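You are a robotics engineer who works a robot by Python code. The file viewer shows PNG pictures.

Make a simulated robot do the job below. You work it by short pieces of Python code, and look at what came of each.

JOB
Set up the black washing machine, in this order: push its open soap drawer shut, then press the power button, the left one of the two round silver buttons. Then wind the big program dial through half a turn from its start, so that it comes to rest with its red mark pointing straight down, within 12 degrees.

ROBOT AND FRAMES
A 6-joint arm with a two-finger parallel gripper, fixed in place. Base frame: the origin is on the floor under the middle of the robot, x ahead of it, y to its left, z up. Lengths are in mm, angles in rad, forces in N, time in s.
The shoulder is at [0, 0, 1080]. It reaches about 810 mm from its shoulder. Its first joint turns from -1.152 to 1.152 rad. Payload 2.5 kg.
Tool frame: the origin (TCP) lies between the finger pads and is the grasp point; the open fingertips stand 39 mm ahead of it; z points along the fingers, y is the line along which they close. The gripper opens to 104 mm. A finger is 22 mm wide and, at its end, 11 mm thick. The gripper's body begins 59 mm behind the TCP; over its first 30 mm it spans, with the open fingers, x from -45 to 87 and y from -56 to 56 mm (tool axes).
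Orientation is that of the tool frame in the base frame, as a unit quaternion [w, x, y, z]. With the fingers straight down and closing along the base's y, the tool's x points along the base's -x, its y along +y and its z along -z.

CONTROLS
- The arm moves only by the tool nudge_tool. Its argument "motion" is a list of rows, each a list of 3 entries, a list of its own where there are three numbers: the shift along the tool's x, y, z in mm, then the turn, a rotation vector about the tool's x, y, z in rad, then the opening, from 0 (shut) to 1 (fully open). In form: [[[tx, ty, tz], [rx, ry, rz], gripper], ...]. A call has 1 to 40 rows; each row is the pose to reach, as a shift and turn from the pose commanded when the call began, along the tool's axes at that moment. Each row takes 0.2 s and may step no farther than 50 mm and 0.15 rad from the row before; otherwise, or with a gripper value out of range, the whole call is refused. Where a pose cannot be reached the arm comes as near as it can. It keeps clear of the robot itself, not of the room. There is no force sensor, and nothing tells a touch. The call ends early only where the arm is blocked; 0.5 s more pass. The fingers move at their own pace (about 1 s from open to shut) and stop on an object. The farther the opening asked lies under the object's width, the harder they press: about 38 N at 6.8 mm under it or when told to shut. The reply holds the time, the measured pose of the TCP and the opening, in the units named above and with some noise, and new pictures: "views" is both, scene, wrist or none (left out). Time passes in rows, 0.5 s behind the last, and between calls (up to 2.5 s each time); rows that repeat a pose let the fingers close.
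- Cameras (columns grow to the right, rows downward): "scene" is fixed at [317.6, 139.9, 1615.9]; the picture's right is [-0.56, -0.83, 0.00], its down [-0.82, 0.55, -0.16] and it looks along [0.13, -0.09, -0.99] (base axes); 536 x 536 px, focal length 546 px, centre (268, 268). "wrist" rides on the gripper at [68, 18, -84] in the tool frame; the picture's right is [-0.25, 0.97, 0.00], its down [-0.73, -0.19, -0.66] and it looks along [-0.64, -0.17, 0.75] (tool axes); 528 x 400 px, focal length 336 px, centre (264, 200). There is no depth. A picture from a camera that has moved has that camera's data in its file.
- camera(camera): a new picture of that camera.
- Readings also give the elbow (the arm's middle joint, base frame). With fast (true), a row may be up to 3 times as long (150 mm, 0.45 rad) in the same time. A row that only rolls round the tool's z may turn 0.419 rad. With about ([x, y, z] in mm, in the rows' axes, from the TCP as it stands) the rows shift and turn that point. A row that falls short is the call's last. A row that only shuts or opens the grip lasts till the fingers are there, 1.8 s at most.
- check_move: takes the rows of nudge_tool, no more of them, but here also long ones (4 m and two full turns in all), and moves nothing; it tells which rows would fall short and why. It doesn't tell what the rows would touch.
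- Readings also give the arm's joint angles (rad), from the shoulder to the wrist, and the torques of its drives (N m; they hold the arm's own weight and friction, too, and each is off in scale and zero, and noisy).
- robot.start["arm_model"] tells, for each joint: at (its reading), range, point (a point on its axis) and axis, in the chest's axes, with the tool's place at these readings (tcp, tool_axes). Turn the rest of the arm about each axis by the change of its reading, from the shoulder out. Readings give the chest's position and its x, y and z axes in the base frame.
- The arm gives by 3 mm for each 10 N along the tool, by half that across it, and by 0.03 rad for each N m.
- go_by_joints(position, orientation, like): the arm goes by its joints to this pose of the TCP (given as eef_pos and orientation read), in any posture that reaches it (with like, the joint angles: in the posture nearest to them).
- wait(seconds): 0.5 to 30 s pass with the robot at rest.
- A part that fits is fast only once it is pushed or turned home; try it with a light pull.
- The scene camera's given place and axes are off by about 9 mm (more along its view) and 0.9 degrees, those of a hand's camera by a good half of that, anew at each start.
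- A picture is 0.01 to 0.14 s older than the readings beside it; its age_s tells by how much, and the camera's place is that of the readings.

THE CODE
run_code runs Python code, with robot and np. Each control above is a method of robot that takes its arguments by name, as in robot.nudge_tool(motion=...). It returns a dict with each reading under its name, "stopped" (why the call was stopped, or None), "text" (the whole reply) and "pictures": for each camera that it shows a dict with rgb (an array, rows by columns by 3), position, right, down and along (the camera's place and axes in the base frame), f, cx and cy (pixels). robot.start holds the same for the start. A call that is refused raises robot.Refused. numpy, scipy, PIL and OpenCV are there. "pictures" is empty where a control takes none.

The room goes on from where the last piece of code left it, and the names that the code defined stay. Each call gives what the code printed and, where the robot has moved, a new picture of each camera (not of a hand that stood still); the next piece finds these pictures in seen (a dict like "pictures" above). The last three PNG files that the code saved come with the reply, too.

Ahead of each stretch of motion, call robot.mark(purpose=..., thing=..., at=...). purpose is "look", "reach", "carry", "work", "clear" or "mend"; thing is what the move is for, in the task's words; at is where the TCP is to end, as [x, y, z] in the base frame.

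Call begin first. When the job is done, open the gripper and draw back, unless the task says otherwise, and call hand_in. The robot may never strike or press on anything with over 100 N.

Request:
begin()

```text
The code runs in /workdir/runs/start0.
t: 0.0
eef_pos: [365.8, -30.0, 1030.1]
orientation: [0.0, 0.0, 1.0, 0.0]
finger_gap: 104.1
joint angles: [0.08, 0.34, 0.0, 1.887, -0.288, 1.068, -0.368]
joint torques: [0.24, -7.24, -0.16, -2.84, 0.05, -0.04, 0.08]
elbow: [135.5, -10.5, 1384.1]
chest position: [-0.3, -0.3, 1079.5]
chest axes: [[1.0, 0.0, 0.0], [0.0, 1.0, 0.0], [0.0, 0.0, 1.0]]
at 0 s; pictures: scene, wrist
```

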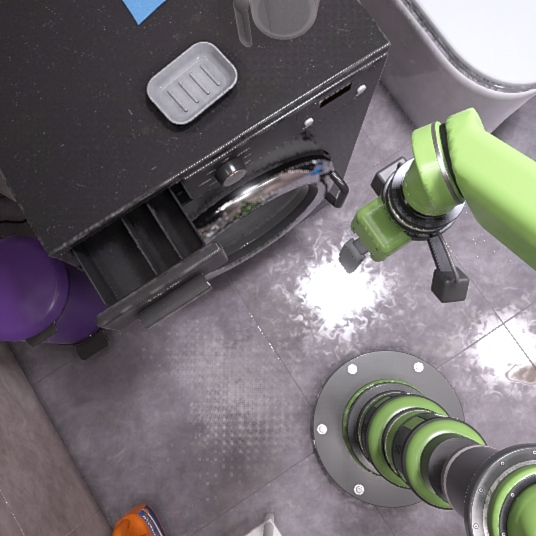

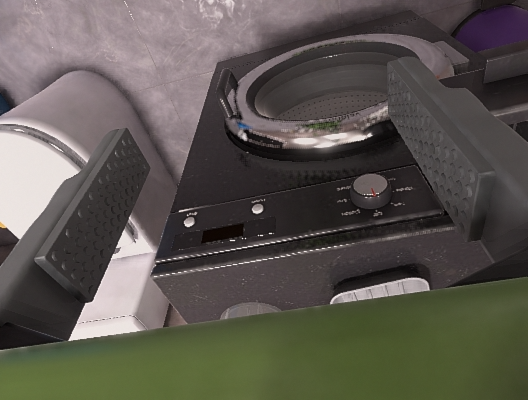

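```python
import numpy as np, json
from PIL import Image
np.set_printoptions(precision=3, suppress=True)
st=robot.start
print(st.keys())
for k,v in st.items():
    if k not in ('pictures','text'): print(k, v)
for k,p in st['pictures'].items():
    print(k,{a:b for a,b in p.items() if a!='rgb'})
S0=st['pictures']['scene']; W0=st['pictures']['wrist']
def crop(p,box,s,name):
    im=Image.fromarray(np.asarray(p['rgb']).astype(np.uint8)).crop(box)
    im=im.resize((im.width*s,im.height*s),Image.BICUBIC); im.save(name)
crop(S0,(40,20,400,350),3,'a.png')
crop(W0,(140,140,460,300),4,'b.png')
```

```text
dict_keys(['stopped', 'text', 't', 'eef_pos', 'orientation', 'finger_gap', 'joint angles', 'joint torques', 'elbow', 'chest position', 'chest axes', 'pictures', 'arm_model'])
stopped None
t 0.0
eef_pos [365.8, -30.0, 1030.1]
orientation [0.0, 0.0, 1.0, 0.0]
finger_gap 104.1
joint angles [0.08, 0.34, 0.0, 1.887, -0.288, 1.068, -0.368]
joint torques [0.24, -7.24, -0.16, -2.84, 0.05, -0.04, 0.08]
elbow [135.5, -10.5, 1384.1]
chest position [-0.3, -0.3, 1079.5]
chest axes [[1.0, 0.0, 0.0], [0.0, 1.0, 0.0], [0.0, 0.0, 1.0]]
arm_model {'at': [0.08063, 0.34121, 0.0, 1.88722, -0.28798, 1.06814, -0.36774], 'range': [[-1.11701, 1.11701], [-1.46608, 2.05949], [0.0, 0.0], [0.03491, 2.56563], [-2.86234, 2.86234], [-2.86234, 2.86234], [-3.00197, 3.00197]], 'point': [[0.0, 0.0, -115.0], [0.0, 0.0, 0.0], [33.0, -2.7, 93.3], [135.8, -11.0, 301.8], [220.6, -17.8, 270.7], [365.4, -29.6, 158.4], [365.4, -29.6, 94.4]], 'axis': [[0.0, 0.0, -1.0], [0.0806, 0.9967, 0.0], [0.0, 0.0, 0.0], [0.0806, 0.9967, 0.0], [0.7888, -0.0638, -0.6113], [0.3116, 0.8078, -0.5004], [0.0002, -0.0004, -1.0]], 'slides': [False, False, False, False, False, False, False], 'tcp': [365.5, -29.6, -50.1], 'tool_axes': [[-1.0, 0.0002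, -0.0002], [0.0002, 1.0, -0.0004], [0.0002, -0.0004, -1.0]]}
scene {'position': array([ 317.6,  139.9, 1615.9]), 'right': array([-0.557, -0.831,  0.   ]), 'down': array([-0.82 ,  0.549, -0.162]), 'along': array([ 0.134, -0.09 , -0.987]), 'f': 546.1, 'cx': 268.0, 'cy': 268.0, 'age_s': 0.114}
wrist {'position': array([ 297.8,  -11.6, 1114.2]), 'right': array([0.252, 0.968, 0.   ]), 'down': array([ 0.73 , -0.19 ,  0.657]), 'along': array([ 0.636, -0.165, -0.754]), 'f': 335.6, 'cx': 264.0, 'cy': 200.0, 'age_s': 0.115}
at 0 s; pictures: a.png, b.png
```

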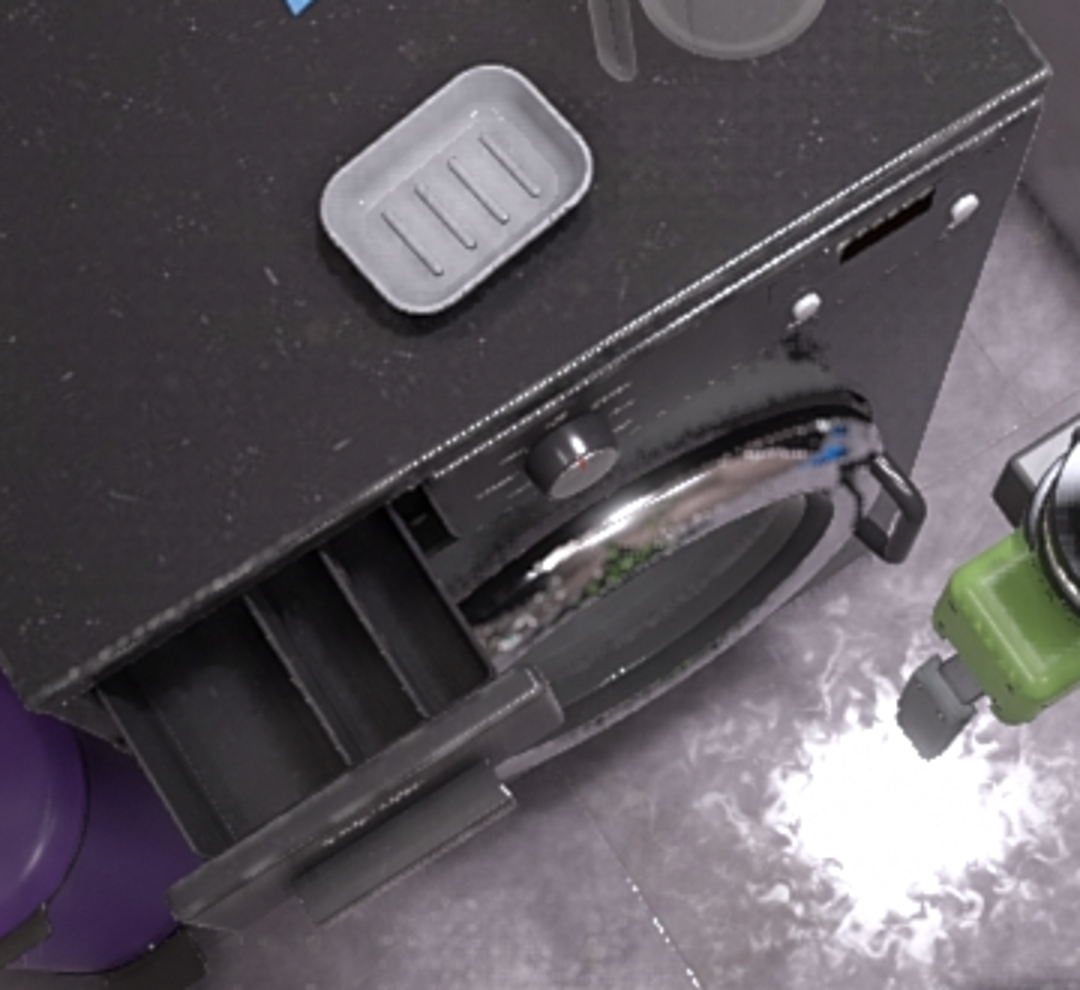

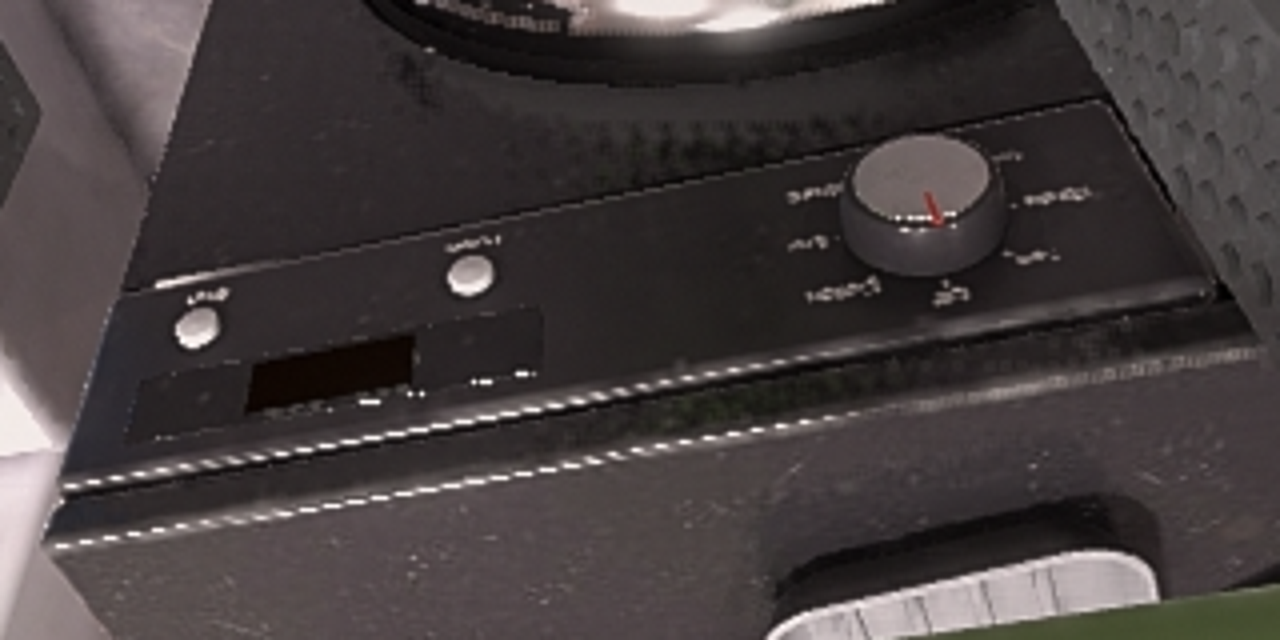

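```python
def ray(p,u,v):
    d=np.array(p['along'])+(u-p['cx'])/p['f']*np.array(p['right'])+(v-p['cy'])/p['f']*np.array(p['down'])
    return np.array(p['position'],float), d/np.linalg.norm(d)
def tri(*obs):
    A=np.zeros((3,3));b=np.zeros(3);R=[]
    for p,u,v in obs:
        o,d=ray(p,u,v);M=np.eye(3)-np.outer(d,d);A+=M;b+=M@o;R.append((o,M))
    X=np.linalg.solve(A,b)
    return X,[round(float(np.linalg.norm(M@(X-o))),1) for o,M in R]
def proj(p,X):
    d=np.array(X,float)-p['position'];z=d@p['along']
    return np.array([p['cx']+p['f']*(d@p['right'])/z,p['cy']+p['f']*(d@p['down'])/z])
def onplane(p,u,v,n,c):
    o,d=ray(p,u,v);n=np.array(n,float);return o+d*(c-o@n)/(d@n)
print('power',tri((S0,309.3,122.3),(W0,257.5,208.7)))
print('start',tri((S0,361.3,89.3),(W0,189.2,222)))
print('dial',tri((S0,234.3,177.7),(W0,370.2,184.5)))
print('corner',tri((S0,390,44),(W0,151.2,276.5)))
for z in (840,850,860):
  for nm,uv in dict(cR=(390,44),cL=(50,255),dTL=(97,317),dTR=(217.5,243),hTL=(138,313.5),hTR=(201,274),hTL2=(145,327),hTR2=(211,286)).items():
    print(z,nm,onplane(S0,*uv,[0,0,1],z))
crop(S0,(60,160,260,350),6,'a.png')
crop(W0,(368,0,528,160),6,'b.png')
```

```text
power (array([ 585.363, -107.041,  794.137]), [13.1, 13.1])
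start (array([ 593.06 , -211.886,  781.808]), [14.7, 14.7])
dial (array([567.003,  39.206, 812.07 ]), [8.9, 8.9])
corner (array([ 607.474, -258.9  ,  853.985]), [14.9, 14.9])
840 cR [ 609.197 -282.187  840.   ]
840 cL [614.246 320.353 840.   ]
840 dTL [499.575 309.983 840.   ]
840 dTR [494.333 109.614 840.   ]
840 hTL [471.421 259.055 840.   ]
840 hTR [469.373 154.068 840.   ]
840 hTL2 [449.641 260.847 840.   ]
840 hTR2 [446.772 151.563 840.   ]
850 cR [ 605.439 -276.747  850.   ]
850 cL [610.423 318.028 850.   ]
850 dTL [497.23  307.791 850.   ]
850 dTR [492.055 110.005 850.   ]
850 hTL [469.439 257.519 850.   ]
850 hTR [467.417 153.885 850.   ]
850 hTL2 [447.939 259.289 850.   ]
850 hTR2 [445.107 151.412 850.   ]
860 cR [ 601.68  -271.307  860.   ]
860 cL [606.6   315.702 860.   ]
860 dTL [494.885 305.599 860.   ]
860 dTR [489.777 110.395 860.   ]
860 hTL [467.456 255.983 860.   ]
860 hTR [465.461 153.703 860.   ]
860 hTL2 [446.237 257.73  860.   ]
860 hTR2 [443.442 151.262 860.   ]
at 0 s; pictures: a.png, b.png
```

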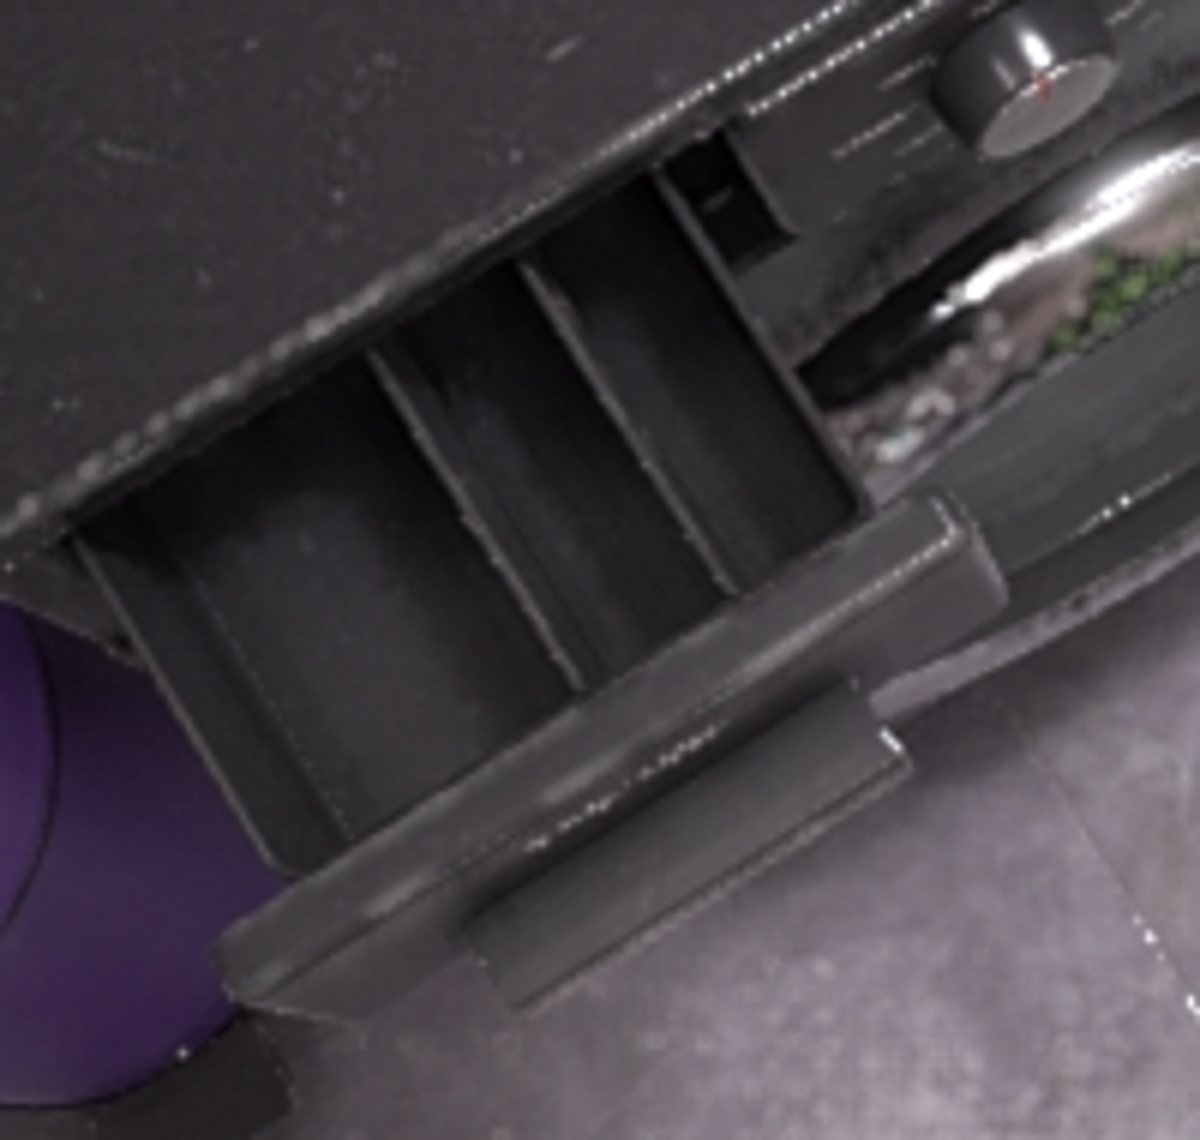

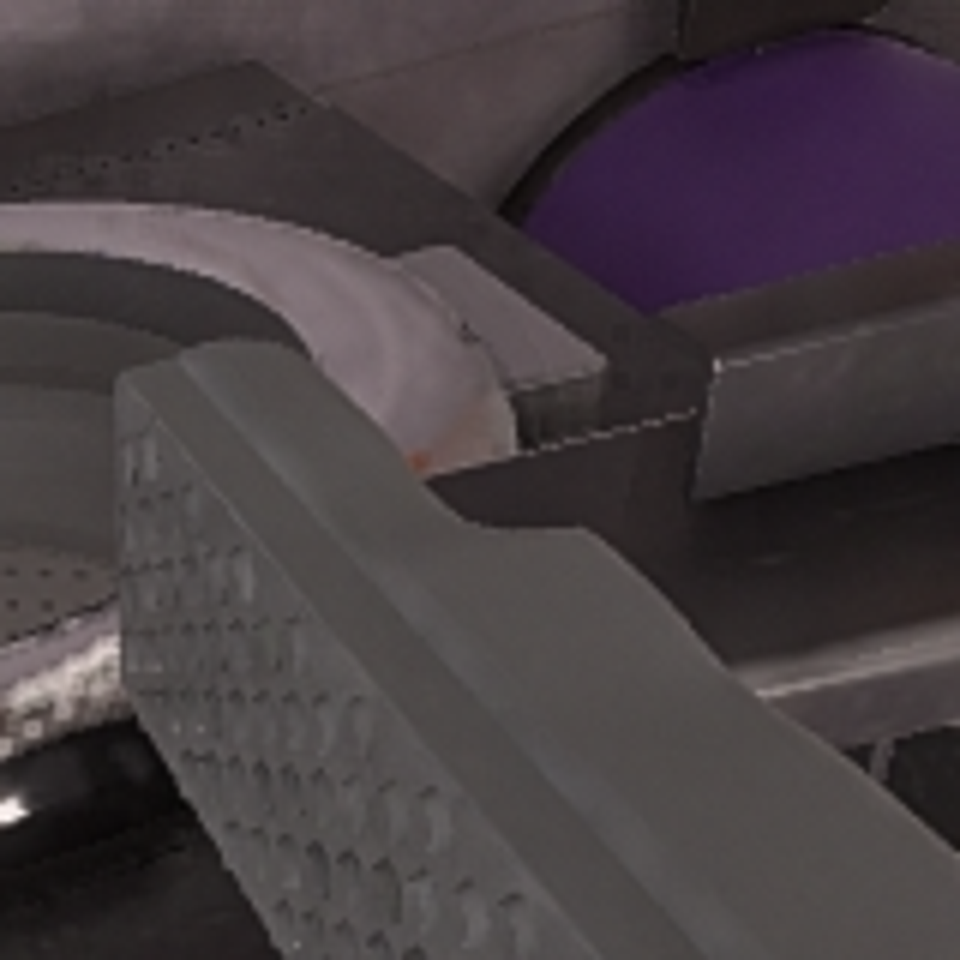

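```python
from scipy.spatial.transform import Rotation as Rot, Slerp
from scipy.optimize import least_squares
AM=st['arm_model']; CH=np.array([0,0,1080.])
def fk(q,full=False):
    T=np.eye(4);pts=[]
    for i in range(7):
        a=np.array(AM['axis'][i]);p=np.array(AM['point'][i])
        pts.append(T[:3,:3]@p+T[:3,3]+CH)
        if np.linalg.norm(a)<.5: continue
        R=Rot.from_rotvec(a/np.linalg.norm(a)*(q[i]-AM['at'][i])).as_matrix()
        M=np.eye(4);M[:3,:3]=R;M[:3,3]=p-R@p;T=T@M
    P=T[:3,:3]@np.array(AM['tcp'])+T[:3,3]+CH; R=T[:3,:3]@np.array(AM['tool_axes']).T
    return (P,R,pts) if full else (P,R)
def ik(P,R,q0):
    def f(x):
        q=np.insert(x,2,0);p,r=fk(q)
        return np.r_[(p-P)/200,Rot.from_matrix(R.T@r).as_rotvec()]
    s=least_squares(f,np.delete(np.array(q0,float),2));return np.insert(s.x,2,0),s.cost
def q2R(q): return Rot.from_quat([q[1],q[2],q[3],q[0]]).as_matrix()
R0=q2R(st['orientation'])
def ori(roll=0,pitch=0,yaw=0):
    # fingers along +x (pitched down by pitch); roll 0 = camera below; +roll = clockwise seen from the robot
    B=np.array([[0,0,-1],[0,1,0],[1,0,0]],float).T
    return Rot.from_euler('z',yaw,degrees=True).as_matrix()@Rot.from_euler('y',pitch,degrees=True).as_matrix()@B@Rot.from_euler('z',roll,degrees=True).as_matrix()
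cmdP=np.array(st['eef_pos'],float);cmdR=R0.copy()
def sim(way,q,P,R):
    for P1,R1 in way:
        sl=Slerp([0,1],Rot.from_matrix([R,R1]))
        for s in np.linspace(0,1,9)[1:]:
            q,c=ik(P+(np.array(P1)-P)*s,sl(s).as_matrix(),q)
        P=np.array(P1,float);R=R1
        print(P,q,'%.1e'%c,'elbow',fk(q,True)[2][3],'wrist',fk(q,True)[2][5])
    return q
for pitch in (0,15):
  print(pitch)
  sim([((385,208,800),ori(0,pitch)),((550,208,800),ori(0,pitch)),((490,150,800),ori(-20,pitch)),((500,-110,780),ori(-90)),((550,-110,780),ori(-90)),((500,30,790),ori(-90)),((550,30,790),ori(-90)),((550,30,790),ori(0)),((550,30,790),ori(90))],st['joint angles'],cmdP,cmdR)
print('base',proj(S0,[0,0,0]),proj(S0,[0,0,20]))
for y in (52,63,-52):
    print('tip',y,proj(S0,cmdP+R0@[0,y,39]),[proj(W0,cmdP+R0@[x,y,39]) for x in (-11,11)])
crop(S0,(300,170,500,520),3,'a.png')
crop(W0,(0,0,528,400),2,'b.png')
```

```text
0
[385. 208. 800.] [-0.867  1.533  0.     1.925  1.679 -2.217  1.032] 7.4e-27 elbow [ 214.186  252.083 1065.019] wrist [176.5   207.95  799.956]
[550. 208. 800.] [-0.547  1.541  0.     1.443  1.082 -1.727  0.447] 1.6e-22 elbow [ 282.466  171.891 1062.329] wrist [341.5   207.934 799.956]
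[490. 150. 800.] [-0.489  1.515  0.     1.772  1.21  -2.099  0.436] 2.0e-26 elbow [ 292.209  155.497 1071.05 ] wrist [281.5   149.923 799.982]
[ 500. -110.  780.] [ 0.361  1.576  0.     1.733  0.377 -2.144 -0.888] 1.5e-19 elbow [ 308.564 -116.542 1050.808] wrist [ 291.5   -110.073  780.086]
[ 550. -110.  780.] [ 0.312  1.579  0.     1.556  0.3   -1.902 -0.957] 1.2e-29 elbow [ 313.848 -101.179 1049.864] wrist [ 341.5   -110.075  780.086]
[500.  30. 790.] [-0.102  1.552  0.     1.829  0.93  -2.275 -0.721] 1.0e-22 elbow [ 328.732   33.664 1058.83 ] wrist [291.5    29.932 790.086]
[550.  30. 790.] [-0.087  1.545  0.     1.652  0.744 -1.99  -0.909] 8.5e-30 elbow [ 329.334   28.799 1061.147] wrist [341.5    29.927 790.086]
[550.  30. 790.] [-0.087  1.545  0.     1.652  0.744 -1.99   0.662] 2.6e-22 elbow [ 329.326   28.811 1061.018] wrist [341.5    29.94  789.957]
[550.  30. 790.] [-0.088  1.545  0.     1.652  0.744 -1.99   2.232] 2.8e-22 elbow [ 329.316   28.934 1061.031] wrist [341.5    30.069 789.971]
15
[385. 208. 800.] [-0.847  1.366  0.     2.067  1.384 -1.821  0.789] 6.0e-27 elbow [ 217.632  246.277 1120.375] wrist [183.593 207.944 853.923]
[550. 208. 800.] [-0.538  1.384  0.     1.572  0.957 -1.36   0.281] 6.4e-23 elbow [ 282.894  168.656 1114.236] wrist [348.593 207.93  853.92 ]
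[490. 150. 800.] [-0.479  1.351  0.     1.902  0.98  -1.688  0.215] 1.2e-26 elbow [ 291.129  151.131 1125.268] wrist [288.6   149.916 853.946]
[ 500. -110.  780.] [ 0.361  1.576  0.     1.733  0.377 -2.144 -0.888] 3.9e-18 elbow [ 308.564 -116.542 1050.808] wrist [ 291.5   -110.073  780.086]
[ 550. -110.  780.] [ 0.312  1.579  0.     1.556  0.3   -1.902 -0.957] 2.1e-29 elbow [ 313.848 -101.179 1049.864] wrist [ 341.5   -110.075  780.086]
[500.  30. 790.] [-0.102  1.552  0.     1.829  0.93  -2.275 -0.721] 1.0e-22 elbow [ 328.732   33.664 1058.83 ] wrist [291.5    29.932 790.086]
[550.  30. 790.] [-0.087  1.545  0.     1.652  0.744 -1.99  -0.909] 6.0e-29 elbow [ 329.334   28.799 1061.147] wrist [341.5    29.927 790.086]
[550.  30. 790.] [-0.087  1.545  0.     1.652  0.744 -1.99   0.662] 2.6e-22 elbow [ 329.326   28.811 1061.018] wrist [341.5    29.94  789.957]
[550.  30. 790.] [-0.088  1.545  0.     1.652  0.744 -1.99   2.232] 2.8e-22 elbow [ 329.316   28.934 1061.031] wrist [341.5    30.069 789.971]
base [370.267 423.126] [371.574 423.966]
tip 52 [329.279 265.084] [array([391.823, 127.652]), array([391.257,  75.841])]
tip 63 [321.488 270.296] [array([419.869, 121.515]), array([422.52 ,  68.225])]
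tip -52 [401.759 216.602] [array([159.228, 178.541]), array([135.597, 138.12 ])]
at 0 s; pictures: a.png, b.png
```

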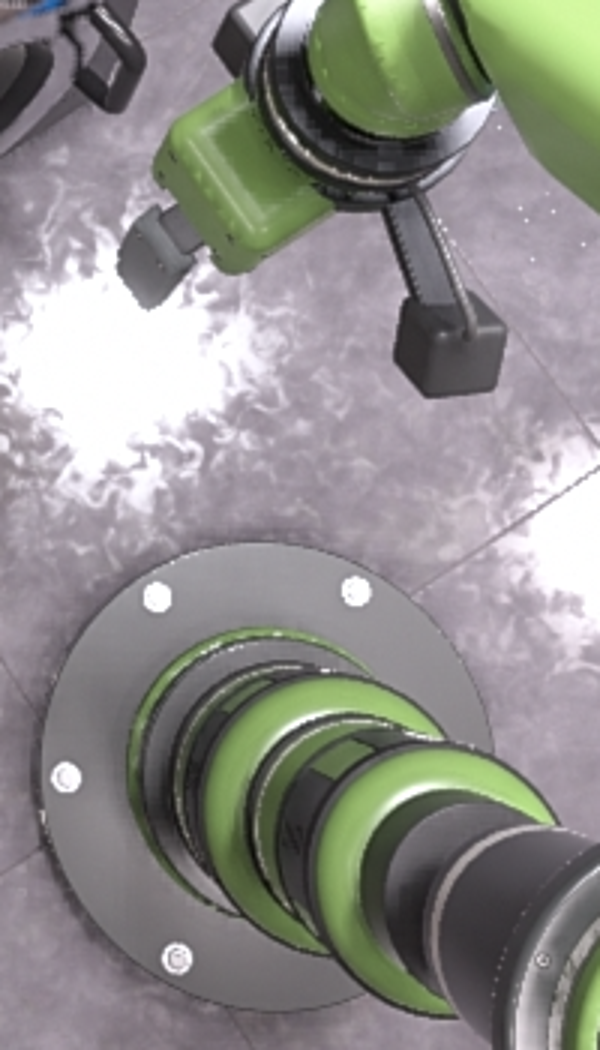

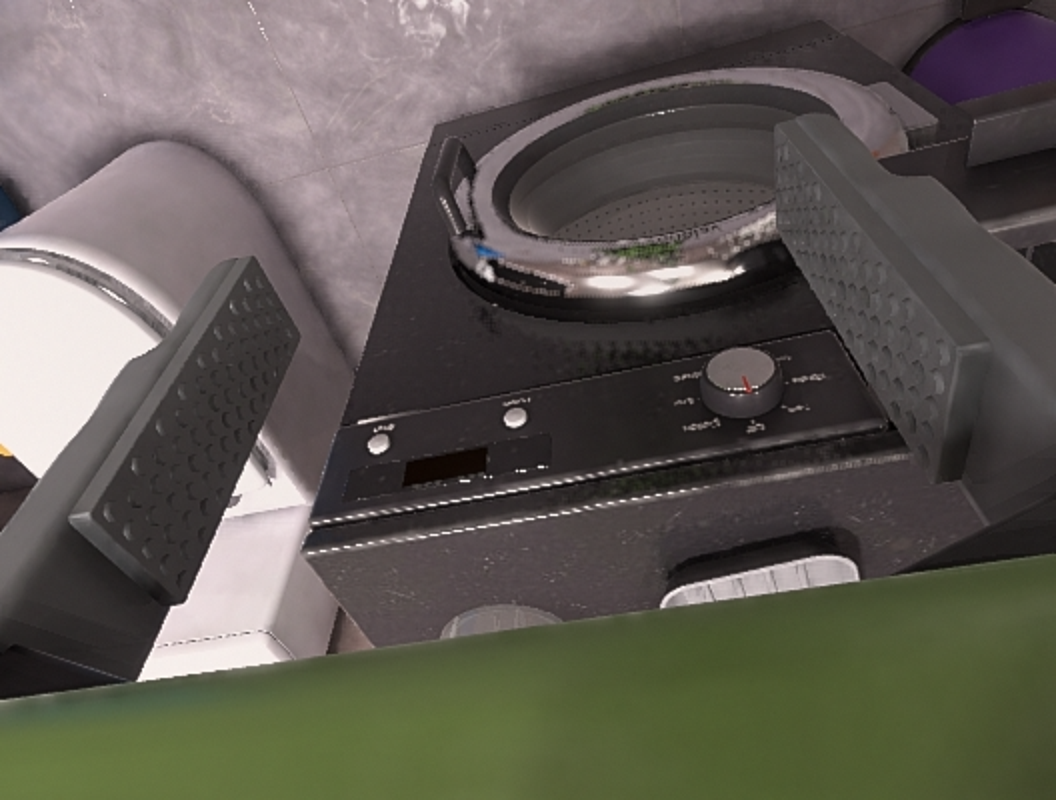

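```python
CAMT=R0.T@(W0['position']-np.array(st['eef_pos']))
def adj(p,x,kind):
    B=np.array([p['right'],p['down'],p['along']]).T
    u,s,vt=np.linalg.svd(B);B=u@vt
    B2=B@Rot.from_rotvec(x[3:6]).as_matrix()
    q=dict(p);q['position']=np.array(p['position'])+B@x[:3];q['right'],q['down'],q['along']=B2.T
    return q
pics={'S0':S0,'W0':W0}
obs={'power':[('S0',309.3,122.3),('W0',257.5,208.7)],
 'start':[('S0',361.3,89.3),('W0',189.2,222)],
 'dial':[('S0',234.3,177.7),('W0',370.2,184.5)],
 'cR':[('S0',390,44),('W0',151.2,276.5)],
 'lipR':[('S0',209,283.5),('W0',487.5,61)],
 'panLB':[('S0',192.5,199.5),('W0',416,165)],
 'dispA':[('S0',320.3,107.7),('W0',243.5,224)],
 'dispB':[('S0',350.7,90),('W0',203,233.5)],
 'cL':[('S0',50,255),('W0',494,263)],
}
known=[('S0',389,428.8,np.array([0,0,15.]),1.5)]
tipw=[(-11,-52,149.5,168),(11,-52,126,128.5),(-11,52,388,116),(11,52,388,66)]
for x,y,u,v in tipw: known.append(('W0',u,v,np.array(st['eef_pos'])+R0@[x,y,39],4))
def BA(extra=None,verbose=True):
    names=list(obs);X0=[tri(*[(pics[c],u,v) for c,u,v in obs[n]])[0] for n in names]
    def cams(x): return {k:adj(p,x[:6] if k[0]=='S' else x[6:12],k) for k,p in pics.items()}
    def f(x):
        C=cams(x);X={n:x[12+3*i:15+3*i] for i,n in enumerate(names)}
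        r=[x[:3]/[6,6,10],x[3:6]/0.012,x[6:9]/3.5,x[9:12]/0.007]
        for n in names:
            for c,u,v in obs[n]: r.append((proj(C[c],X[n])-[u,v])/1.2)
        for c,u,v,P,s in known: r.append((proj(C[c],P)-[u,v])/s)
        if extra: r.append(np.array(extra(X)))
        return np.concatenate(r)
    s=least_squares(f,np.r_[np.zeros(12),np.ravel(X0)],x_scale='jac',loss='soft_l1',f_scale=2)
    x=s.x;C=cams(x);X={n:x[12+3*i:15+3*i] for i,n in enumerate(names)}
    sd=np.sqrt(np.diag(np.linalg.inv(s.jac.T@s.jac)))
    if verbose:
        print('cost',s.cost,x[:6],x[6:12])
        for i,n in enumerate(names): print(n,X[n].round(1),sd[12+3*i:15+3*i].round(1),[(proj(C[c],X[n])-[u,v]).round(1).tolist() for c,u,v in obs[n]])
        print([(proj(C[c],P)-[u,v]).round(1).tolist() for c,u,v,P,s_ in known])
    return x,C,X
ex=lambda X:[(X['power'][2]-X['start'][2])/.7,(X['cR'][2]-X['cL'][2])/2,(X['dispA'][2]-X['dispB'][2])/1]
xc,C,X=BA(ex)
for z in (820,835):
  for nm,uv in dict(dTL=(99,325),dTR=(220,249)).items(): print(z,nm,onplane(C['S0'],*uv,[0,0,1],z))
for nm,uv in dict(lipL=(145,327),lipR=(210,285),rootL=(138,313.5),rootR=(201,274)).items(): print(nm,onplane(C['S0'],*uv,[0,0,1],X['lipR'][2]))
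```

```text
cost 254.3276185257077 [-8.939  2.376 11.143  0.003 -0.027 -0.011] [-0.092  2.946  2.013 -0.005  0.015  0.009]
power [617.8 -98.  761.3] [ 9.8  4.7 12.3] [[-0.7, 0.2], [-0.6, 0.0]]
start [ 617.8 -202.1  761.3] [10.   7.3 12.3] [[-0.0, 0.3], [-0.1, 0.3]]
dial [598.1  57.3 781.4] [ 8.1  3.5 10.2] [[-0.4, 0.8], [-0.5, 0.5]]
cR [ 639.4 -260.1  817.9] [14.5 13.9 24. ] [[-0.7, -2.1], [-0.2, -7.9]]
lipR [474.8 182.  772.1] [4.7 5.1 9.7] [[0.1, 3.7], [-0.4, 1.2]]
panLB [619.2 130.2 736.8] [ 8.5  4.7 11.6] [[-0.3, 0.9], [-0.4, 0.5]]
dispA [ 617.7 -117.9  788.8] [ 9.7  5.  11.2] [[-0.4, 1.0], [-0.5, 0.9]]
dispB [ 617.8 -176.7  788.9] [ 9.8  6.4 11.2] [[-0.1, -0.5], [0.0, -0.7]]
cL [777.6 270.1 815.2] [31.9  9.5 24.2] [[2.9, -104.0], [35.9, -0.6]]
[[0.2, -0.8], [2.6, 2.8], [1.3, 0.5], [-0.4, 0.7], [-1.2, -2.9]]
820 dTL [506.555 342.47  820.   ]
820 dTR [505.235 136.556 820.   ]
835 dTL [503.029 338.745 835.   ]
835 dTR [501.734 136.768 835.   ]
lipL [476.539 296.538 772.092]
lipR [476.954 178.933 772.092]
rootL [500.152 295.012 772.092]
rootR [499.172 181.535 772.092]
at 0 s; pictures: none, as the robot has not moved
```

```python
del obs['cL']
ex=lambda X:[(X['power'][2]-X['start'][2])/.7,(X['dispA'][2]-X['dispB'][2])/1]
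xc,C,X=BA(ex)
for nm,uv in dict(cL=(50,255),cR=(390,44)).items(): print(nm,onplane(C['S0'],*uv,[0,0,1],X['cR'][2]))
for nm,uv in dict(lipL=(145,327),lipR=(210,285),rootL=(138,313.5),rootR=(201,274)).items(): print(nm,onplane(C['S0'],*uv,[0,0,1],X['lipR'][2]))
xf=onplane(C['S0'],201,274,[0,0,1],X['lipR'][2])[0]
for nm,uv in dict(dTL=(99,325),dTR=(220,249),dBR=(227,261),dBL=(118,330)).items(): print(nm,onplane(C['S0'],*uv,[1,0,0],xf))
for nm,uv in dict(bR=(216.5,62),bL=(411,10.5)).items(): print(nm,onplane(C['W0'],*uv,[0,0,1],0))

def mk_rows(poses,grips):
    return [[(cmdR.T@(np.array(P)-cmdP)).tolist(),Rot.from_matrix(cmdR.T@R).as_rotvec().tolist(),float(np.clip(g,0,1))] for (P,R),g in zip(poses,grips)]
def ease(n,a=0.3):
    t=(np.arange(2000)+.5)/2000;v=np.minimum(1,np.minimum(t/a,(1-t)/a));s=np.r_[0,np.cumsum(v)]/v.sum()
    return np.interp(np.arange(1,n+1)/n,np.linspace(0,1,2001),s)
def bez(ctrl,s):
    c=[np.array(p,float) for p in ctrl]
    while len(c)>1: c=[a+(b-a)*s for a,b in zip(c,c[1:])]
    return c[0]
def path(ctrl,R1,n,a=0.3):
    sl=Slerp([0,1],Rot.from_matrix([cmdR,R1]))
    return [(bez([cmdP]+list(ctrl),s),sl(min(s,1)).as_matrix()) for s in ease(n,a)]
def steps(poses):
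    Ps=[cmdP]+[p for p,r in poses];Rs=[cmdR]+[r for p,r in poses]
    return max(np.linalg.norm(a-b) for a,b in zip(Ps,Ps[1:])),max(Rot.from_matrix(a.T@b).magnitude() for a,b in zip(Rs,Rs[1:]))
def go(poses,grips,views='both'):
    global cmdP,cmdR,last
    r=robot.nudge_tool(motion=mk_rows(poses,grips),views=views)
    cmdP=np.array(poses[-1][0],float);cmdR=poses[-1][1];last=r
    print(r['text']);print('err',np.array(r['eef_pos'])-cmdP,Rot.from_matrix(cmdR.T@q2R(r['orientation'])).as_rotvec())
    return r
ps=path([(375,150,900),(380,232,800)],ori(0,10),15)
print(steps(ps))
print(robot.check_move(motion=mk_rows(ps,[0]*15))['text'])
```

```text
cost 7.925348722442867 [-2.294  6.595  6.353  0.006 -0.031 -0.01 ] [ 2.533  2.749  2.761 -0.006 -0.     0.002]
power [ 613.5 -100.8  765.1] [ 8.7  3.9 11.2] [[-0.1, 0.0], [-0.1, -0.0]]
start [ 613.9 -204.6  765.1] [ 8.9  6.3 11.2] [[0.2, -0.0], [0.2, 0.0]]
dial [596.7  53.7 779.4] [7.3 2.7 9.4] [[0.1, -0.1], [0.1, -0.1]]
cR [ 620.8 -246.9  848.8] [9.1 7.2 9.1] [[-0.1, 0.0], [-0.1, 0.0]]
lipR [475.4 178.8 766.7] [4.3 4.3 8.8] [[0.0, 1.2], [-0.2, 0.6]]
panLB [620.2 126.8 730.4] [ 7.7  3.9 10.7] [[0.1, -0.4], [0.2, -0.2]]
dispA [ 613.4 -120.4  792.5] [ 8.7  4.2 10.3] [[-0.0, 0.9], [-0.2, 0.9]]
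dispB [ 613.7 -179.   792.6] [ 8.8  5.5 10.3] [[-0.0, -0.7], [0.2, -0.9]]
[[-0.5, -1.3], [2.2, 2.3], [0.6, -0.1], [0.2, 1.0], [-0.8, -3.2]]
cL [621.474 344.263 848.761]
cR [ 620.713 -247.119  848.761]
lipL [473.779 296.764 766.728]
lipR [474.211 177.711 766.728]
rootL [497.702 295.243 766.728]
rootR [496.715 180.355 766.728]
dTL [496.715 335.623 845.72 ]
dTR [496.715 135.086 840.319]
dBR [496.715 134.889 743.597]
dBL [496.715 338.599 747.957]
bR [ 635.893 -255.253    0.   ]
bL [641.151 352.005   0.   ]
(np.float64(37.30824395310282), 0.13297746681861597)
would fall short: row 6, 7, 8, 9 (row 6: the arm can't take that pose from this posture; short by 21.0 mm and 0.07 rad; another posture of the arm reaches the last pose)
at 0 s; pictures: scene, wrist
```

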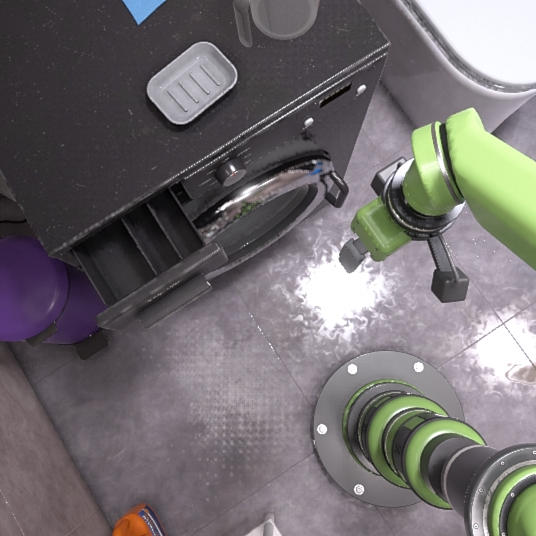

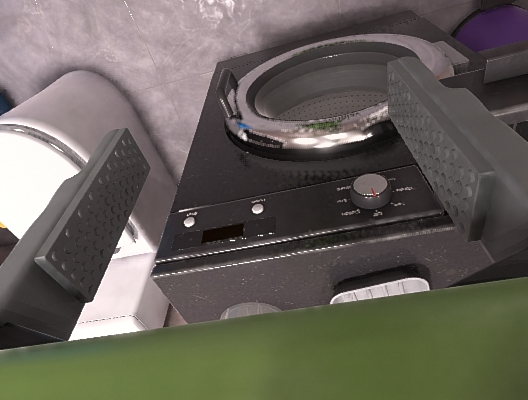

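```python
def jpath(poses,q,P=None,R=None,sub=6,show=True):
    P=cmdP if P is None else P;R=cmdR if R is None else R;out=[]
    for P1,R1 in poses:
        sl=Slerp([0,1],Rot.from_matrix([R,R1]))
        for s in np.linspace(0,1,sub+1)[1:]:
            q,c=ik(P+(np.array(P1)-P)*s,sl(s).as_matrix(),q)
        P=np.array(P1,float);R=R1;out.append(q)
        if show: print(P.round(0),q,'%.0e'%c)
    return out
qs=jpath(ps,st['joint angles'])
import itertools
def allik(P,R):
    sol=[]
    for q4,q5,q6 in itertools.product((-2.4,-.8,.8,2.4),(-1.5,1.5),(-2,0,2)):
        q,c=ik(np.array(P,float),R,[-np.arctan2(P[1],P[0]),1.3,0,1.7,q4,q5,q6]);q=(q+np.pi)%(2*np.pi)-np.pi
        if c<1e-10 and q[3]>0 and abs(q[0])<1.5 and not any(np.abs(q-s).max()<.01 for s in sol): sol.append(q)
    return sol
for P,R in [((380,232,800),ori(0,10)),((570,232,800),ori(0,10)),((570,-100,765),ori(-90)),((570,54,779),ori(-90)),((570,54,779),ori(90))]:
    print(P,allik(P,R))
```

```text
[ 366.  -26. 1027.] [ 0.072  0.338  0.     1.903 -0.276  1.035 -0.35 ] 2e-22
[ 367.  -15. 1019.] [ 0.042  0.329  0.     1.956 -0.242  0.93  -0.291] 3e-18
[ 368.    3. 1006.] [-0.01   0.321  0.     2.038 -0.198  0.755 -0.184] 6e-31
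[369.  28. 987.] [-0.088  0.326  0.     2.143 -0.177  0.506  0.   ] 1e-26
[370.  58. 964.] [-0.192  0.362  0.     2.256 -0.448  0.205  0.52 ] 2e-30
[372.  86. 941.] [-0.306  0.438  0.     2.345 -2.314  0.217  2.484] 3e-26
[373. 113. 919.] [-0.423  0.552  0.     2.4   -2.706  0.538  2.83 ] 4e-24
[375. 138. 897.] [-0.539  0.695  0.     2.415 -2.81   0.859  2.892] 2e-26
[376. 161. 875.] [-0.647  0.852  0.     2.389 -2.85   1.148  2.902] 2e-27
[377. 182. 854.] [-0.743  1.012  0.     2.323 -2.858  1.393  2.887] 5e-28
[378. 201. 835.] [-0.822  1.16   0.     2.226 -2.85   1.589  2.854] 2e-28
[379. 215. 819.] [-0.874  1.274  0.     2.127 -2.84   1.724  2.813] 1e-29
[380. 225. 809.] [-0.904  1.352  0.     2.046 -2.836  1.812  2.775] 7e-31
[380. 230. 802.] [-0.92   1.398  0.     1.995 -2.836  1.863  2.749] 8e-18
[380. 232. 800.] [-0.925  1.414  0.     1.977 -2.836  1.88   2.74 ] 1e-21
(380, 232, 800) [array([-0.925,  1.414,  0.   ,  1.977, -2.836,  1.88 ,  2.74 ]), array([-0.925,  1.414,  0.   ,  1.976,  1.505, -1.879,  0.798])]
(570, 232, 800) [array([-0.566,  1.464,  0.   ,  1.397, -2.917,  1.374,  2.59 ]), array([-0.566,  1.464,  0.   ,  1.396,  1.003, -1.373,  0.226])]
(570, -100, 765) [array([ 0.27 ,  1.633,  0.   ,  1.434,  0.296, -1.81 , -0.984]), array([0.27 , 1.633, 0.   , 1.434, 2.303, 1.811, 1.023])]
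(570, 54, 779) [array([-0.148,  1.585,  0.   ,  1.525,  0.742, -1.866, -0.982]), array([-0.148,  1.585,  0.   ,  1.525,  2.695,  1.867,  0.972])]
(570, 54, 779) [array([-0.148,  1.585,  0.   ,  1.525,  2.696,  1.867, -2.17 ]), array([-0.148,  1.585,  0.   ,  1.524,  0.742, -1.866,  2.16 ])]
at 0 s; pictures: none, as the robot has not moved
```

```python
q0=np.array(st['joint angles'])
def handpts(P,R,gap=104):
    pts=[[x,s*(gap/2+t),z] for x in(-11,11) for s in(-1,1) for t,z in((0,39),(11,39),(22,0),(25,-50))]+[[x,y,z] for x in(-45,87) for y in(-56,56) for z in(-59,-90)]+[[105,18,-100]]
    return P+np.array(pts)@R.T
boxes=[((470,130,740),(625,345,850)),((610,-255,0),(1220,352,852)),((555,-200,230),(625,290,720))]
def clear(P,R,gap=104):
    H=handpts(P,R,gap);return min(np.linalg.norm(np.maximum(0,np.maximum(np.array(a)-H,H-np.array(b))),axis=1).min() for a,b in boxes)
for Pt,pit in (((370,235,805),10),((350,235,810),10)):
    qt,c=ik(np.array(Pt,float),ori(0,pit),[-0.925,1.414,0,1.976,1.505,-1.879,0.798]);print(qt)
    for s in np.linspace(0,1,16):
        P,R=fk(q0+(qt-q0)*s);print(round(s,2),P.round(0),R[:,2].round(2),round(clear(P,R)))
```

```text
[-0.959  1.4    0.     2.001  1.538 -1.879  0.812]
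0.0 [ 366.  -29. 1030.] [ 0. -0. -1.] 195
0.07 [ 394.    5. 1003.] [ 0.09  0.04 -1.  ] 147
0.13 [418.  39. 978.] [ 0.17  0.08 -0.98] 106
0.2 [438.  73. 954.] [ 0.26  0.11 -0.96] 76
0.27 [453. 104. 931.] [ 0.34  0.13 -0.93] 50
0.33 [463. 132. 909.] [ 0.42  0.14 -0.9 ] 29
0.4 [470. 155. 888.] [ 0.49  0.13 -0.86] 10
0.47 [472. 174. 869.] [ 0.57  0.11 -0.82] 0
0.53 [470. 189. 851.] [ 0.64  0.08 -0.77] 0
0.6 [465. 200. 836.] [ 0.7   0.04 -0.71] 0
0.67 [456. 207. 824.] [ 0.77 -0.   -0.64] 0
0.73 [444. 213. 815.] [ 0.83 -0.04 -0.56] 0
0.8 [429. 217. 809.] [ 0.88 -0.06 -0.47] 0
0.87 [412. 222. 806.] [ 0.92 -0.07 -0.38] 10
0.93 [392. 227. 805.] [ 0.96 -0.05 -0.27] 33
1.0 [370. 235. 805.] [ 0.98  0.   -0.17] 60
[-1.019  1.391  0.     2.051  1.601 -1.892  0.861]
0.0 [ 366.  -29. 1030.] [ 0. -0. -1.] 195
0.07 [ 393.    7. 1003.] [ 0.09  0.04 -1.  ] 146
0.13 [416.  43. 977.] [ 0.17  0.09 -0.98] 105
0.2 [434.  79. 952.] [ 0.25  0.12 -0.96] 76
0.27 [447. 111. 929.] [ 0.33  0.14 -0.93] 51
0.33 [456. 139. 906.] [ 0.4   0.15 -0.9 ] 28
0.4 [460. 163. 885.] [ 0.48  0.13 -0.87] 8
0.47 [460. 182. 866.] [ 0.55  0.11 -0.83] 0
0.53 [456. 196. 848.] [ 0.62  0.07 -0.78] 0
0.6 [449. 206. 833.] [ 0.69  0.03 -0.72] 0
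0.67 [439. 212. 821.] [ 0.76 -0.01 -0.65] 0
0.73 [426. 216. 813.] [ 0.82 -0.05 -0.57] 0
0.8 [410. 219. 808.] [ 0.87 -0.07 -0.48] 9
0.87 [393. 223. 807.] [ 0.92 -0.08 -0.38] 29
0.93 [372. 228. 808.] [ 0.96 -0.05 -0.28] 52
1.0 [350. 235. 810.] [ 0.98  0.   -0.17] 80
at 0 s; pictures: none, as the robot has not moved
```

```python
from scipy.optimize import minimize
Ppre=np.array([392,235,815.]);Rpre=ori(0,15)
qt,c=ik(Ppre,Rpre,[-0.925,1.414,0,1.976,1.505,-1.879,0.798]);print(qt)
def qcurve(x,s):
    return bez([q0,np.insert(x[:6],2,0),np.insert(x[6:],2,0),qt],s)
def cost(x):
    ss=np.linspace(0,1,17);Q=np.array([qcurve(x,s) for s in ss]);F=[fk(q) for q in Q]
    P=np.array([f[0] for f in F]);c=(np.diff(P,axis=0)**2).sum()*16/350**2
    c+=sum(Rot.from_matrix(a[1].T@b[1]).magnitude()**2 for a,b in zip(F,F[1:]))*16/1.4**2
    c+=(np.diff(Q,axis=0)**2).sum()*16/12
    c+=sum(max(0,(62 if s<.8 else 40)-clear(*f,gap=104*max(0,1-s*1.6)))**2 for f,s in zip(F,ss))/200
    c+=(np.maximum(0,Q[:,3]-2.42)**2).sum()*200+(np.maximum(0,-1.02-Q[:,0])**2).sum()*200
    return c
x0=np.r_[np.delete(q0+(qt-q0)/3,2),np.delete(q0+(qt-q0)*2/3,2)]
o=minimize(cost,x0,method='L-BFGS-B',options=dict(maxiter=60));print(o.fun)
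N=16;ss=ease(N,.25);ps=[]
for s in ss:
    q=qcurve(o.x,s);P,R=fk(q);ps.append((P,R));print(round(s,2),P.round(0),R[:,2].round(2),q.round(2),round(clear(P,R,104*max(0,1-s*1.6))))
ps[-1]=(Ppre,Rpre)
print(steps(ps))
gr=[max(0,1-(i+1)/8) for i in range(N)]
ext=[((585,235,815),Rpre),((500,150,800),ori(-20,10)),((520,-100,765),ori(-90)),((570,54,779),ori(-90)),((570,54,779),ori(0)),((570,54,779),ori(90))]
print(robot.check_move(motion=mk_rows(ps+ext,gr+[0]*6))['text'])
```

```text
[-0.889  1.308  0.     2.02   1.384 -1.716  0.671]
3.2175461641213925
0.01 [ 366.  -27. 1028.] [ 0.02  0.   -1.  ] [ 0.08  0.34  0.    1.9  -0.27  1.04 -0.36] 192
0.04 [ 367.  -21. 1020.] [ 0.06  0.01 -1.  ] [ 0.07  0.33  0.    1.95 -0.22  0.94 -0.34] 184
0.09 [ 368.   -7. 1007.] [ 0.12  0.03 -0.99] [ 0.04  0.32  0.    2.03 -0.14  0.78 -0.3 ] 169
0.17 [370.  15. 987.] [ 0.21  0.05 -0.98] [-0.01  0.33  0.    2.12 -0.03  0.55 -0.24] 147
0.25 [370.  42. 966.] [ 0.3   0.07 -0.95] [-0.09  0.36  0.    2.22  0.1   0.29 -0.15] 123
0.33 [369.  69. 945.] [ 0.38  0.08 -0.92] [-0.18  0.41  0.    2.3   0.24  0.03 -0.07] 104
0.42 [367.  93. 925.] [ 0.46  0.07 -0.89] [-0.28  0.48  0.    2.36  0.37 -0.22  0.03] 90
0.5 [365. 115. 908.] [ 0.54  0.06 -0.84] [-0.39  0.56  0.    2.4   0.51 -0.47  0.12] 81
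0.58 [365. 136. 892.] [ 0.62  0.04 -0.79] [-0.5   0.66  0.    2.42  0.65 -0.7   0.22] 74
0.67 [367. 156. 877.] [ 0.7   0.02 -0.72] [-0.6   0.77  0.    2.4   0.79 -0.93  0.32] 68
0.75 [371. 177. 863.] [ 0.78  0.02 -0.63] [-0.69  0.9   0.    2.36  0.94 -1.15  0.41] 62
0.83 [377. 199. 848.] [ 0.85  0.01 -0.52] [-0.78  1.03  0.    2.28  1.09 -1.35  0.51] 54
0.91 [383. 217. 835.] [ 0.91  0.01 -0.41] [-0.84  1.15  0.    2.19  1.22 -1.52  0.58] 47
0.96 [387. 228. 824.] [ 0.94  0.01 -0.33] [-0.87  1.24  0.    2.1   1.31 -1.63  0.63] 42
0.99 [391. 233. 817.] [ 0.96  0.   -0.28] [-0.88  1.29  0.    2.04  1.37 -1.7   0.66] 39
1.0 [392. 235. 815.] [ 0.97  0.   -0.26] [-0.89  1.31  0.    2.02  1.38 -1.72  0.67] 37
(np.float64(34.81293851245735), 0.13240966280399252)
every row is in reach
at 0 s; pictures: scene, wrist
```

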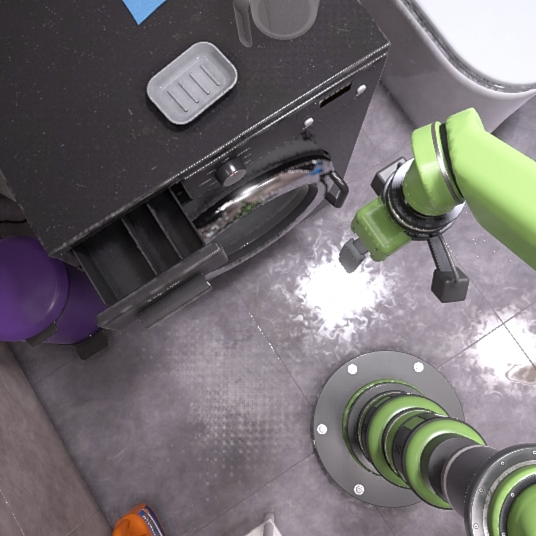

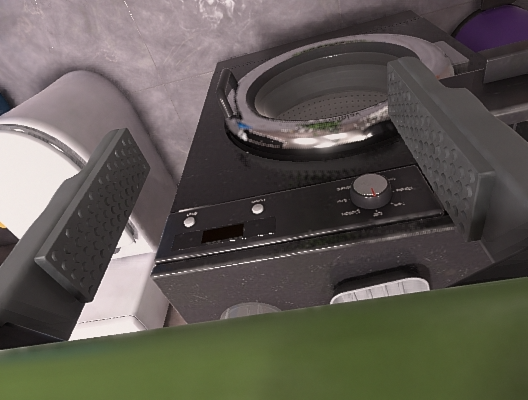

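```python
robot.mark(purpose="reach",thing="open soap drawer",at=Ppre.tolist())
r=go(ps,gr)
W1=r['pictures']['wrist'];S1=r['pictures']['scene'];r1=r
crop(W1,(0,0,528,400),2,'a.png')
```

```text
t: 3.5
eef_pos: [391.2, 234.7, 814.8]
orientation: [0.608, -0.001, 0.794, 0.002]
finger_gap: 0.2
joint angles: [-0.89, 1.307, 0.0, 2.023, 1.382, -1.717, 0.674]
joint torques: [0.19, -9.6, -0.22, 0.23, 0.09, -0.91, 0.12]
elbow: [206.8, 254.6, 1138.2]
joints allow a turn about the tool's z of: [2.269, -3.665]
chest position: [-0.3, -0.3, 1079.5]
chest axes: [[1.0, 0.0, 0.0], [0.0, 1.0, 0.0], [0.0, 0.0, 1.0]]
err [-0.8 -0.3 -0.2] [-0.004  0.002  0.001]
at 4 s; pictures: scene, wrist, a.png
```

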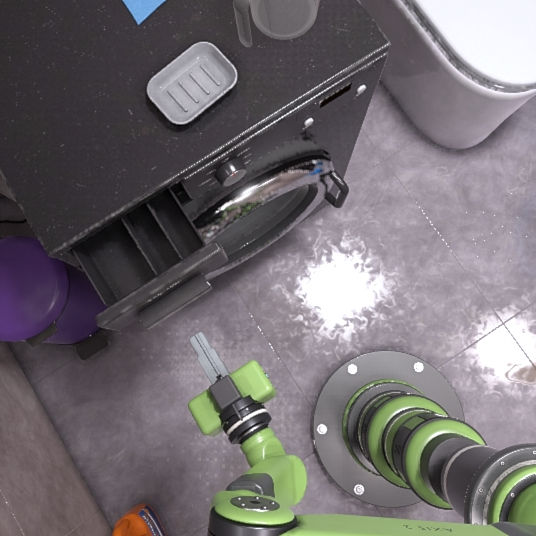

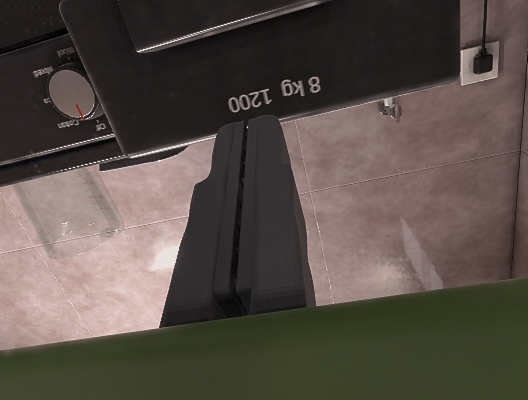

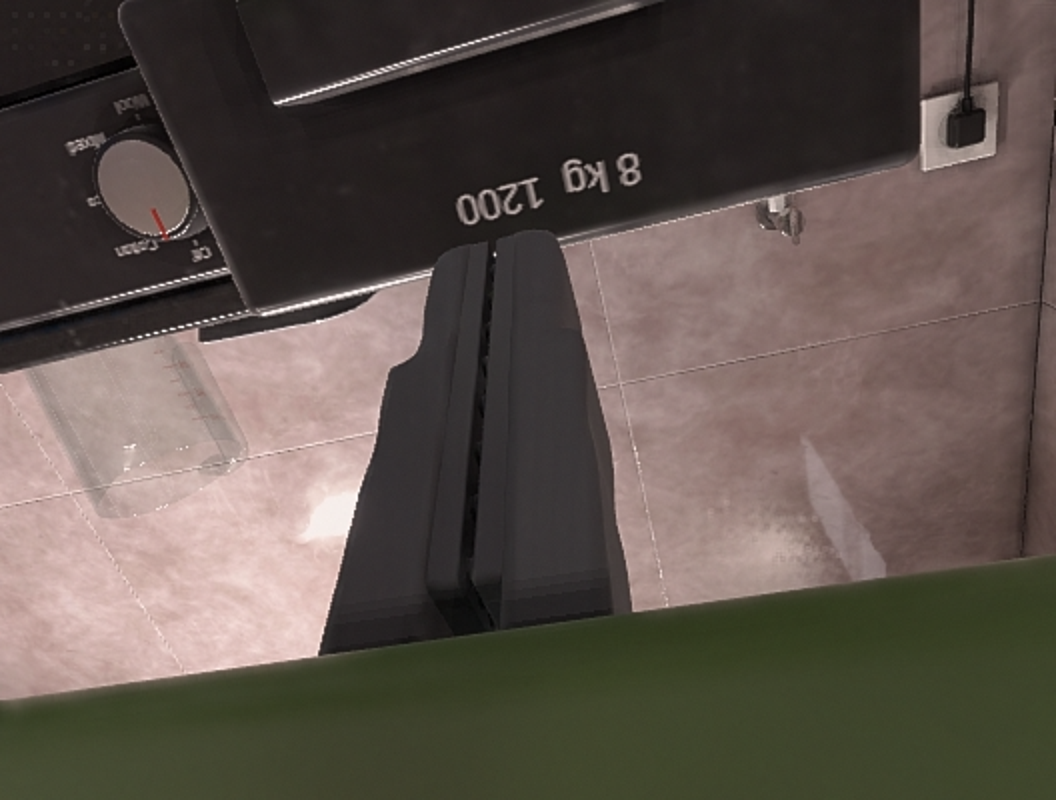

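```python
def cropg(p,box,s,name,gamma=0.6,grid=10):
    from PIL import ImageDraw
    a=(np.asarray(p['rgb']).astype(float)/255)**gamma*255
    im=Image.fromarray(a.astype(np.uint8)).crop(box);im=im.resize((im.width*s,im.height*s),Image.BICUBIC)
    d=ImageDraw.Draw(im)
    for u in range(-(-box[0]//grid)*grid,box[2],grid): d.line([((u-box[0])*s,0),((u-box[0])*s,6)],fill='yellow');d.text(((u-box[0])*s+2,6),str(u),fill='yellow')
    for v in range(-(-box[1]//grid)*grid,box[3],grid): d.line([(0,(v-box[1])*s),(6,(v-box[1])*s)],fill='yellow');d.text((8,(v-box[1])*s-4),str(v),fill='yellow')
    im.save(name)
cropg(S1,(90,150,260,390),5,'a.png')
cropg(W1,(0,0,200,190),6,'b.png')
cropg(W0,(320,150,460,240),8,'c.png')
```

```text
at 4 s; pictures: a.png, b.png, c.png
```

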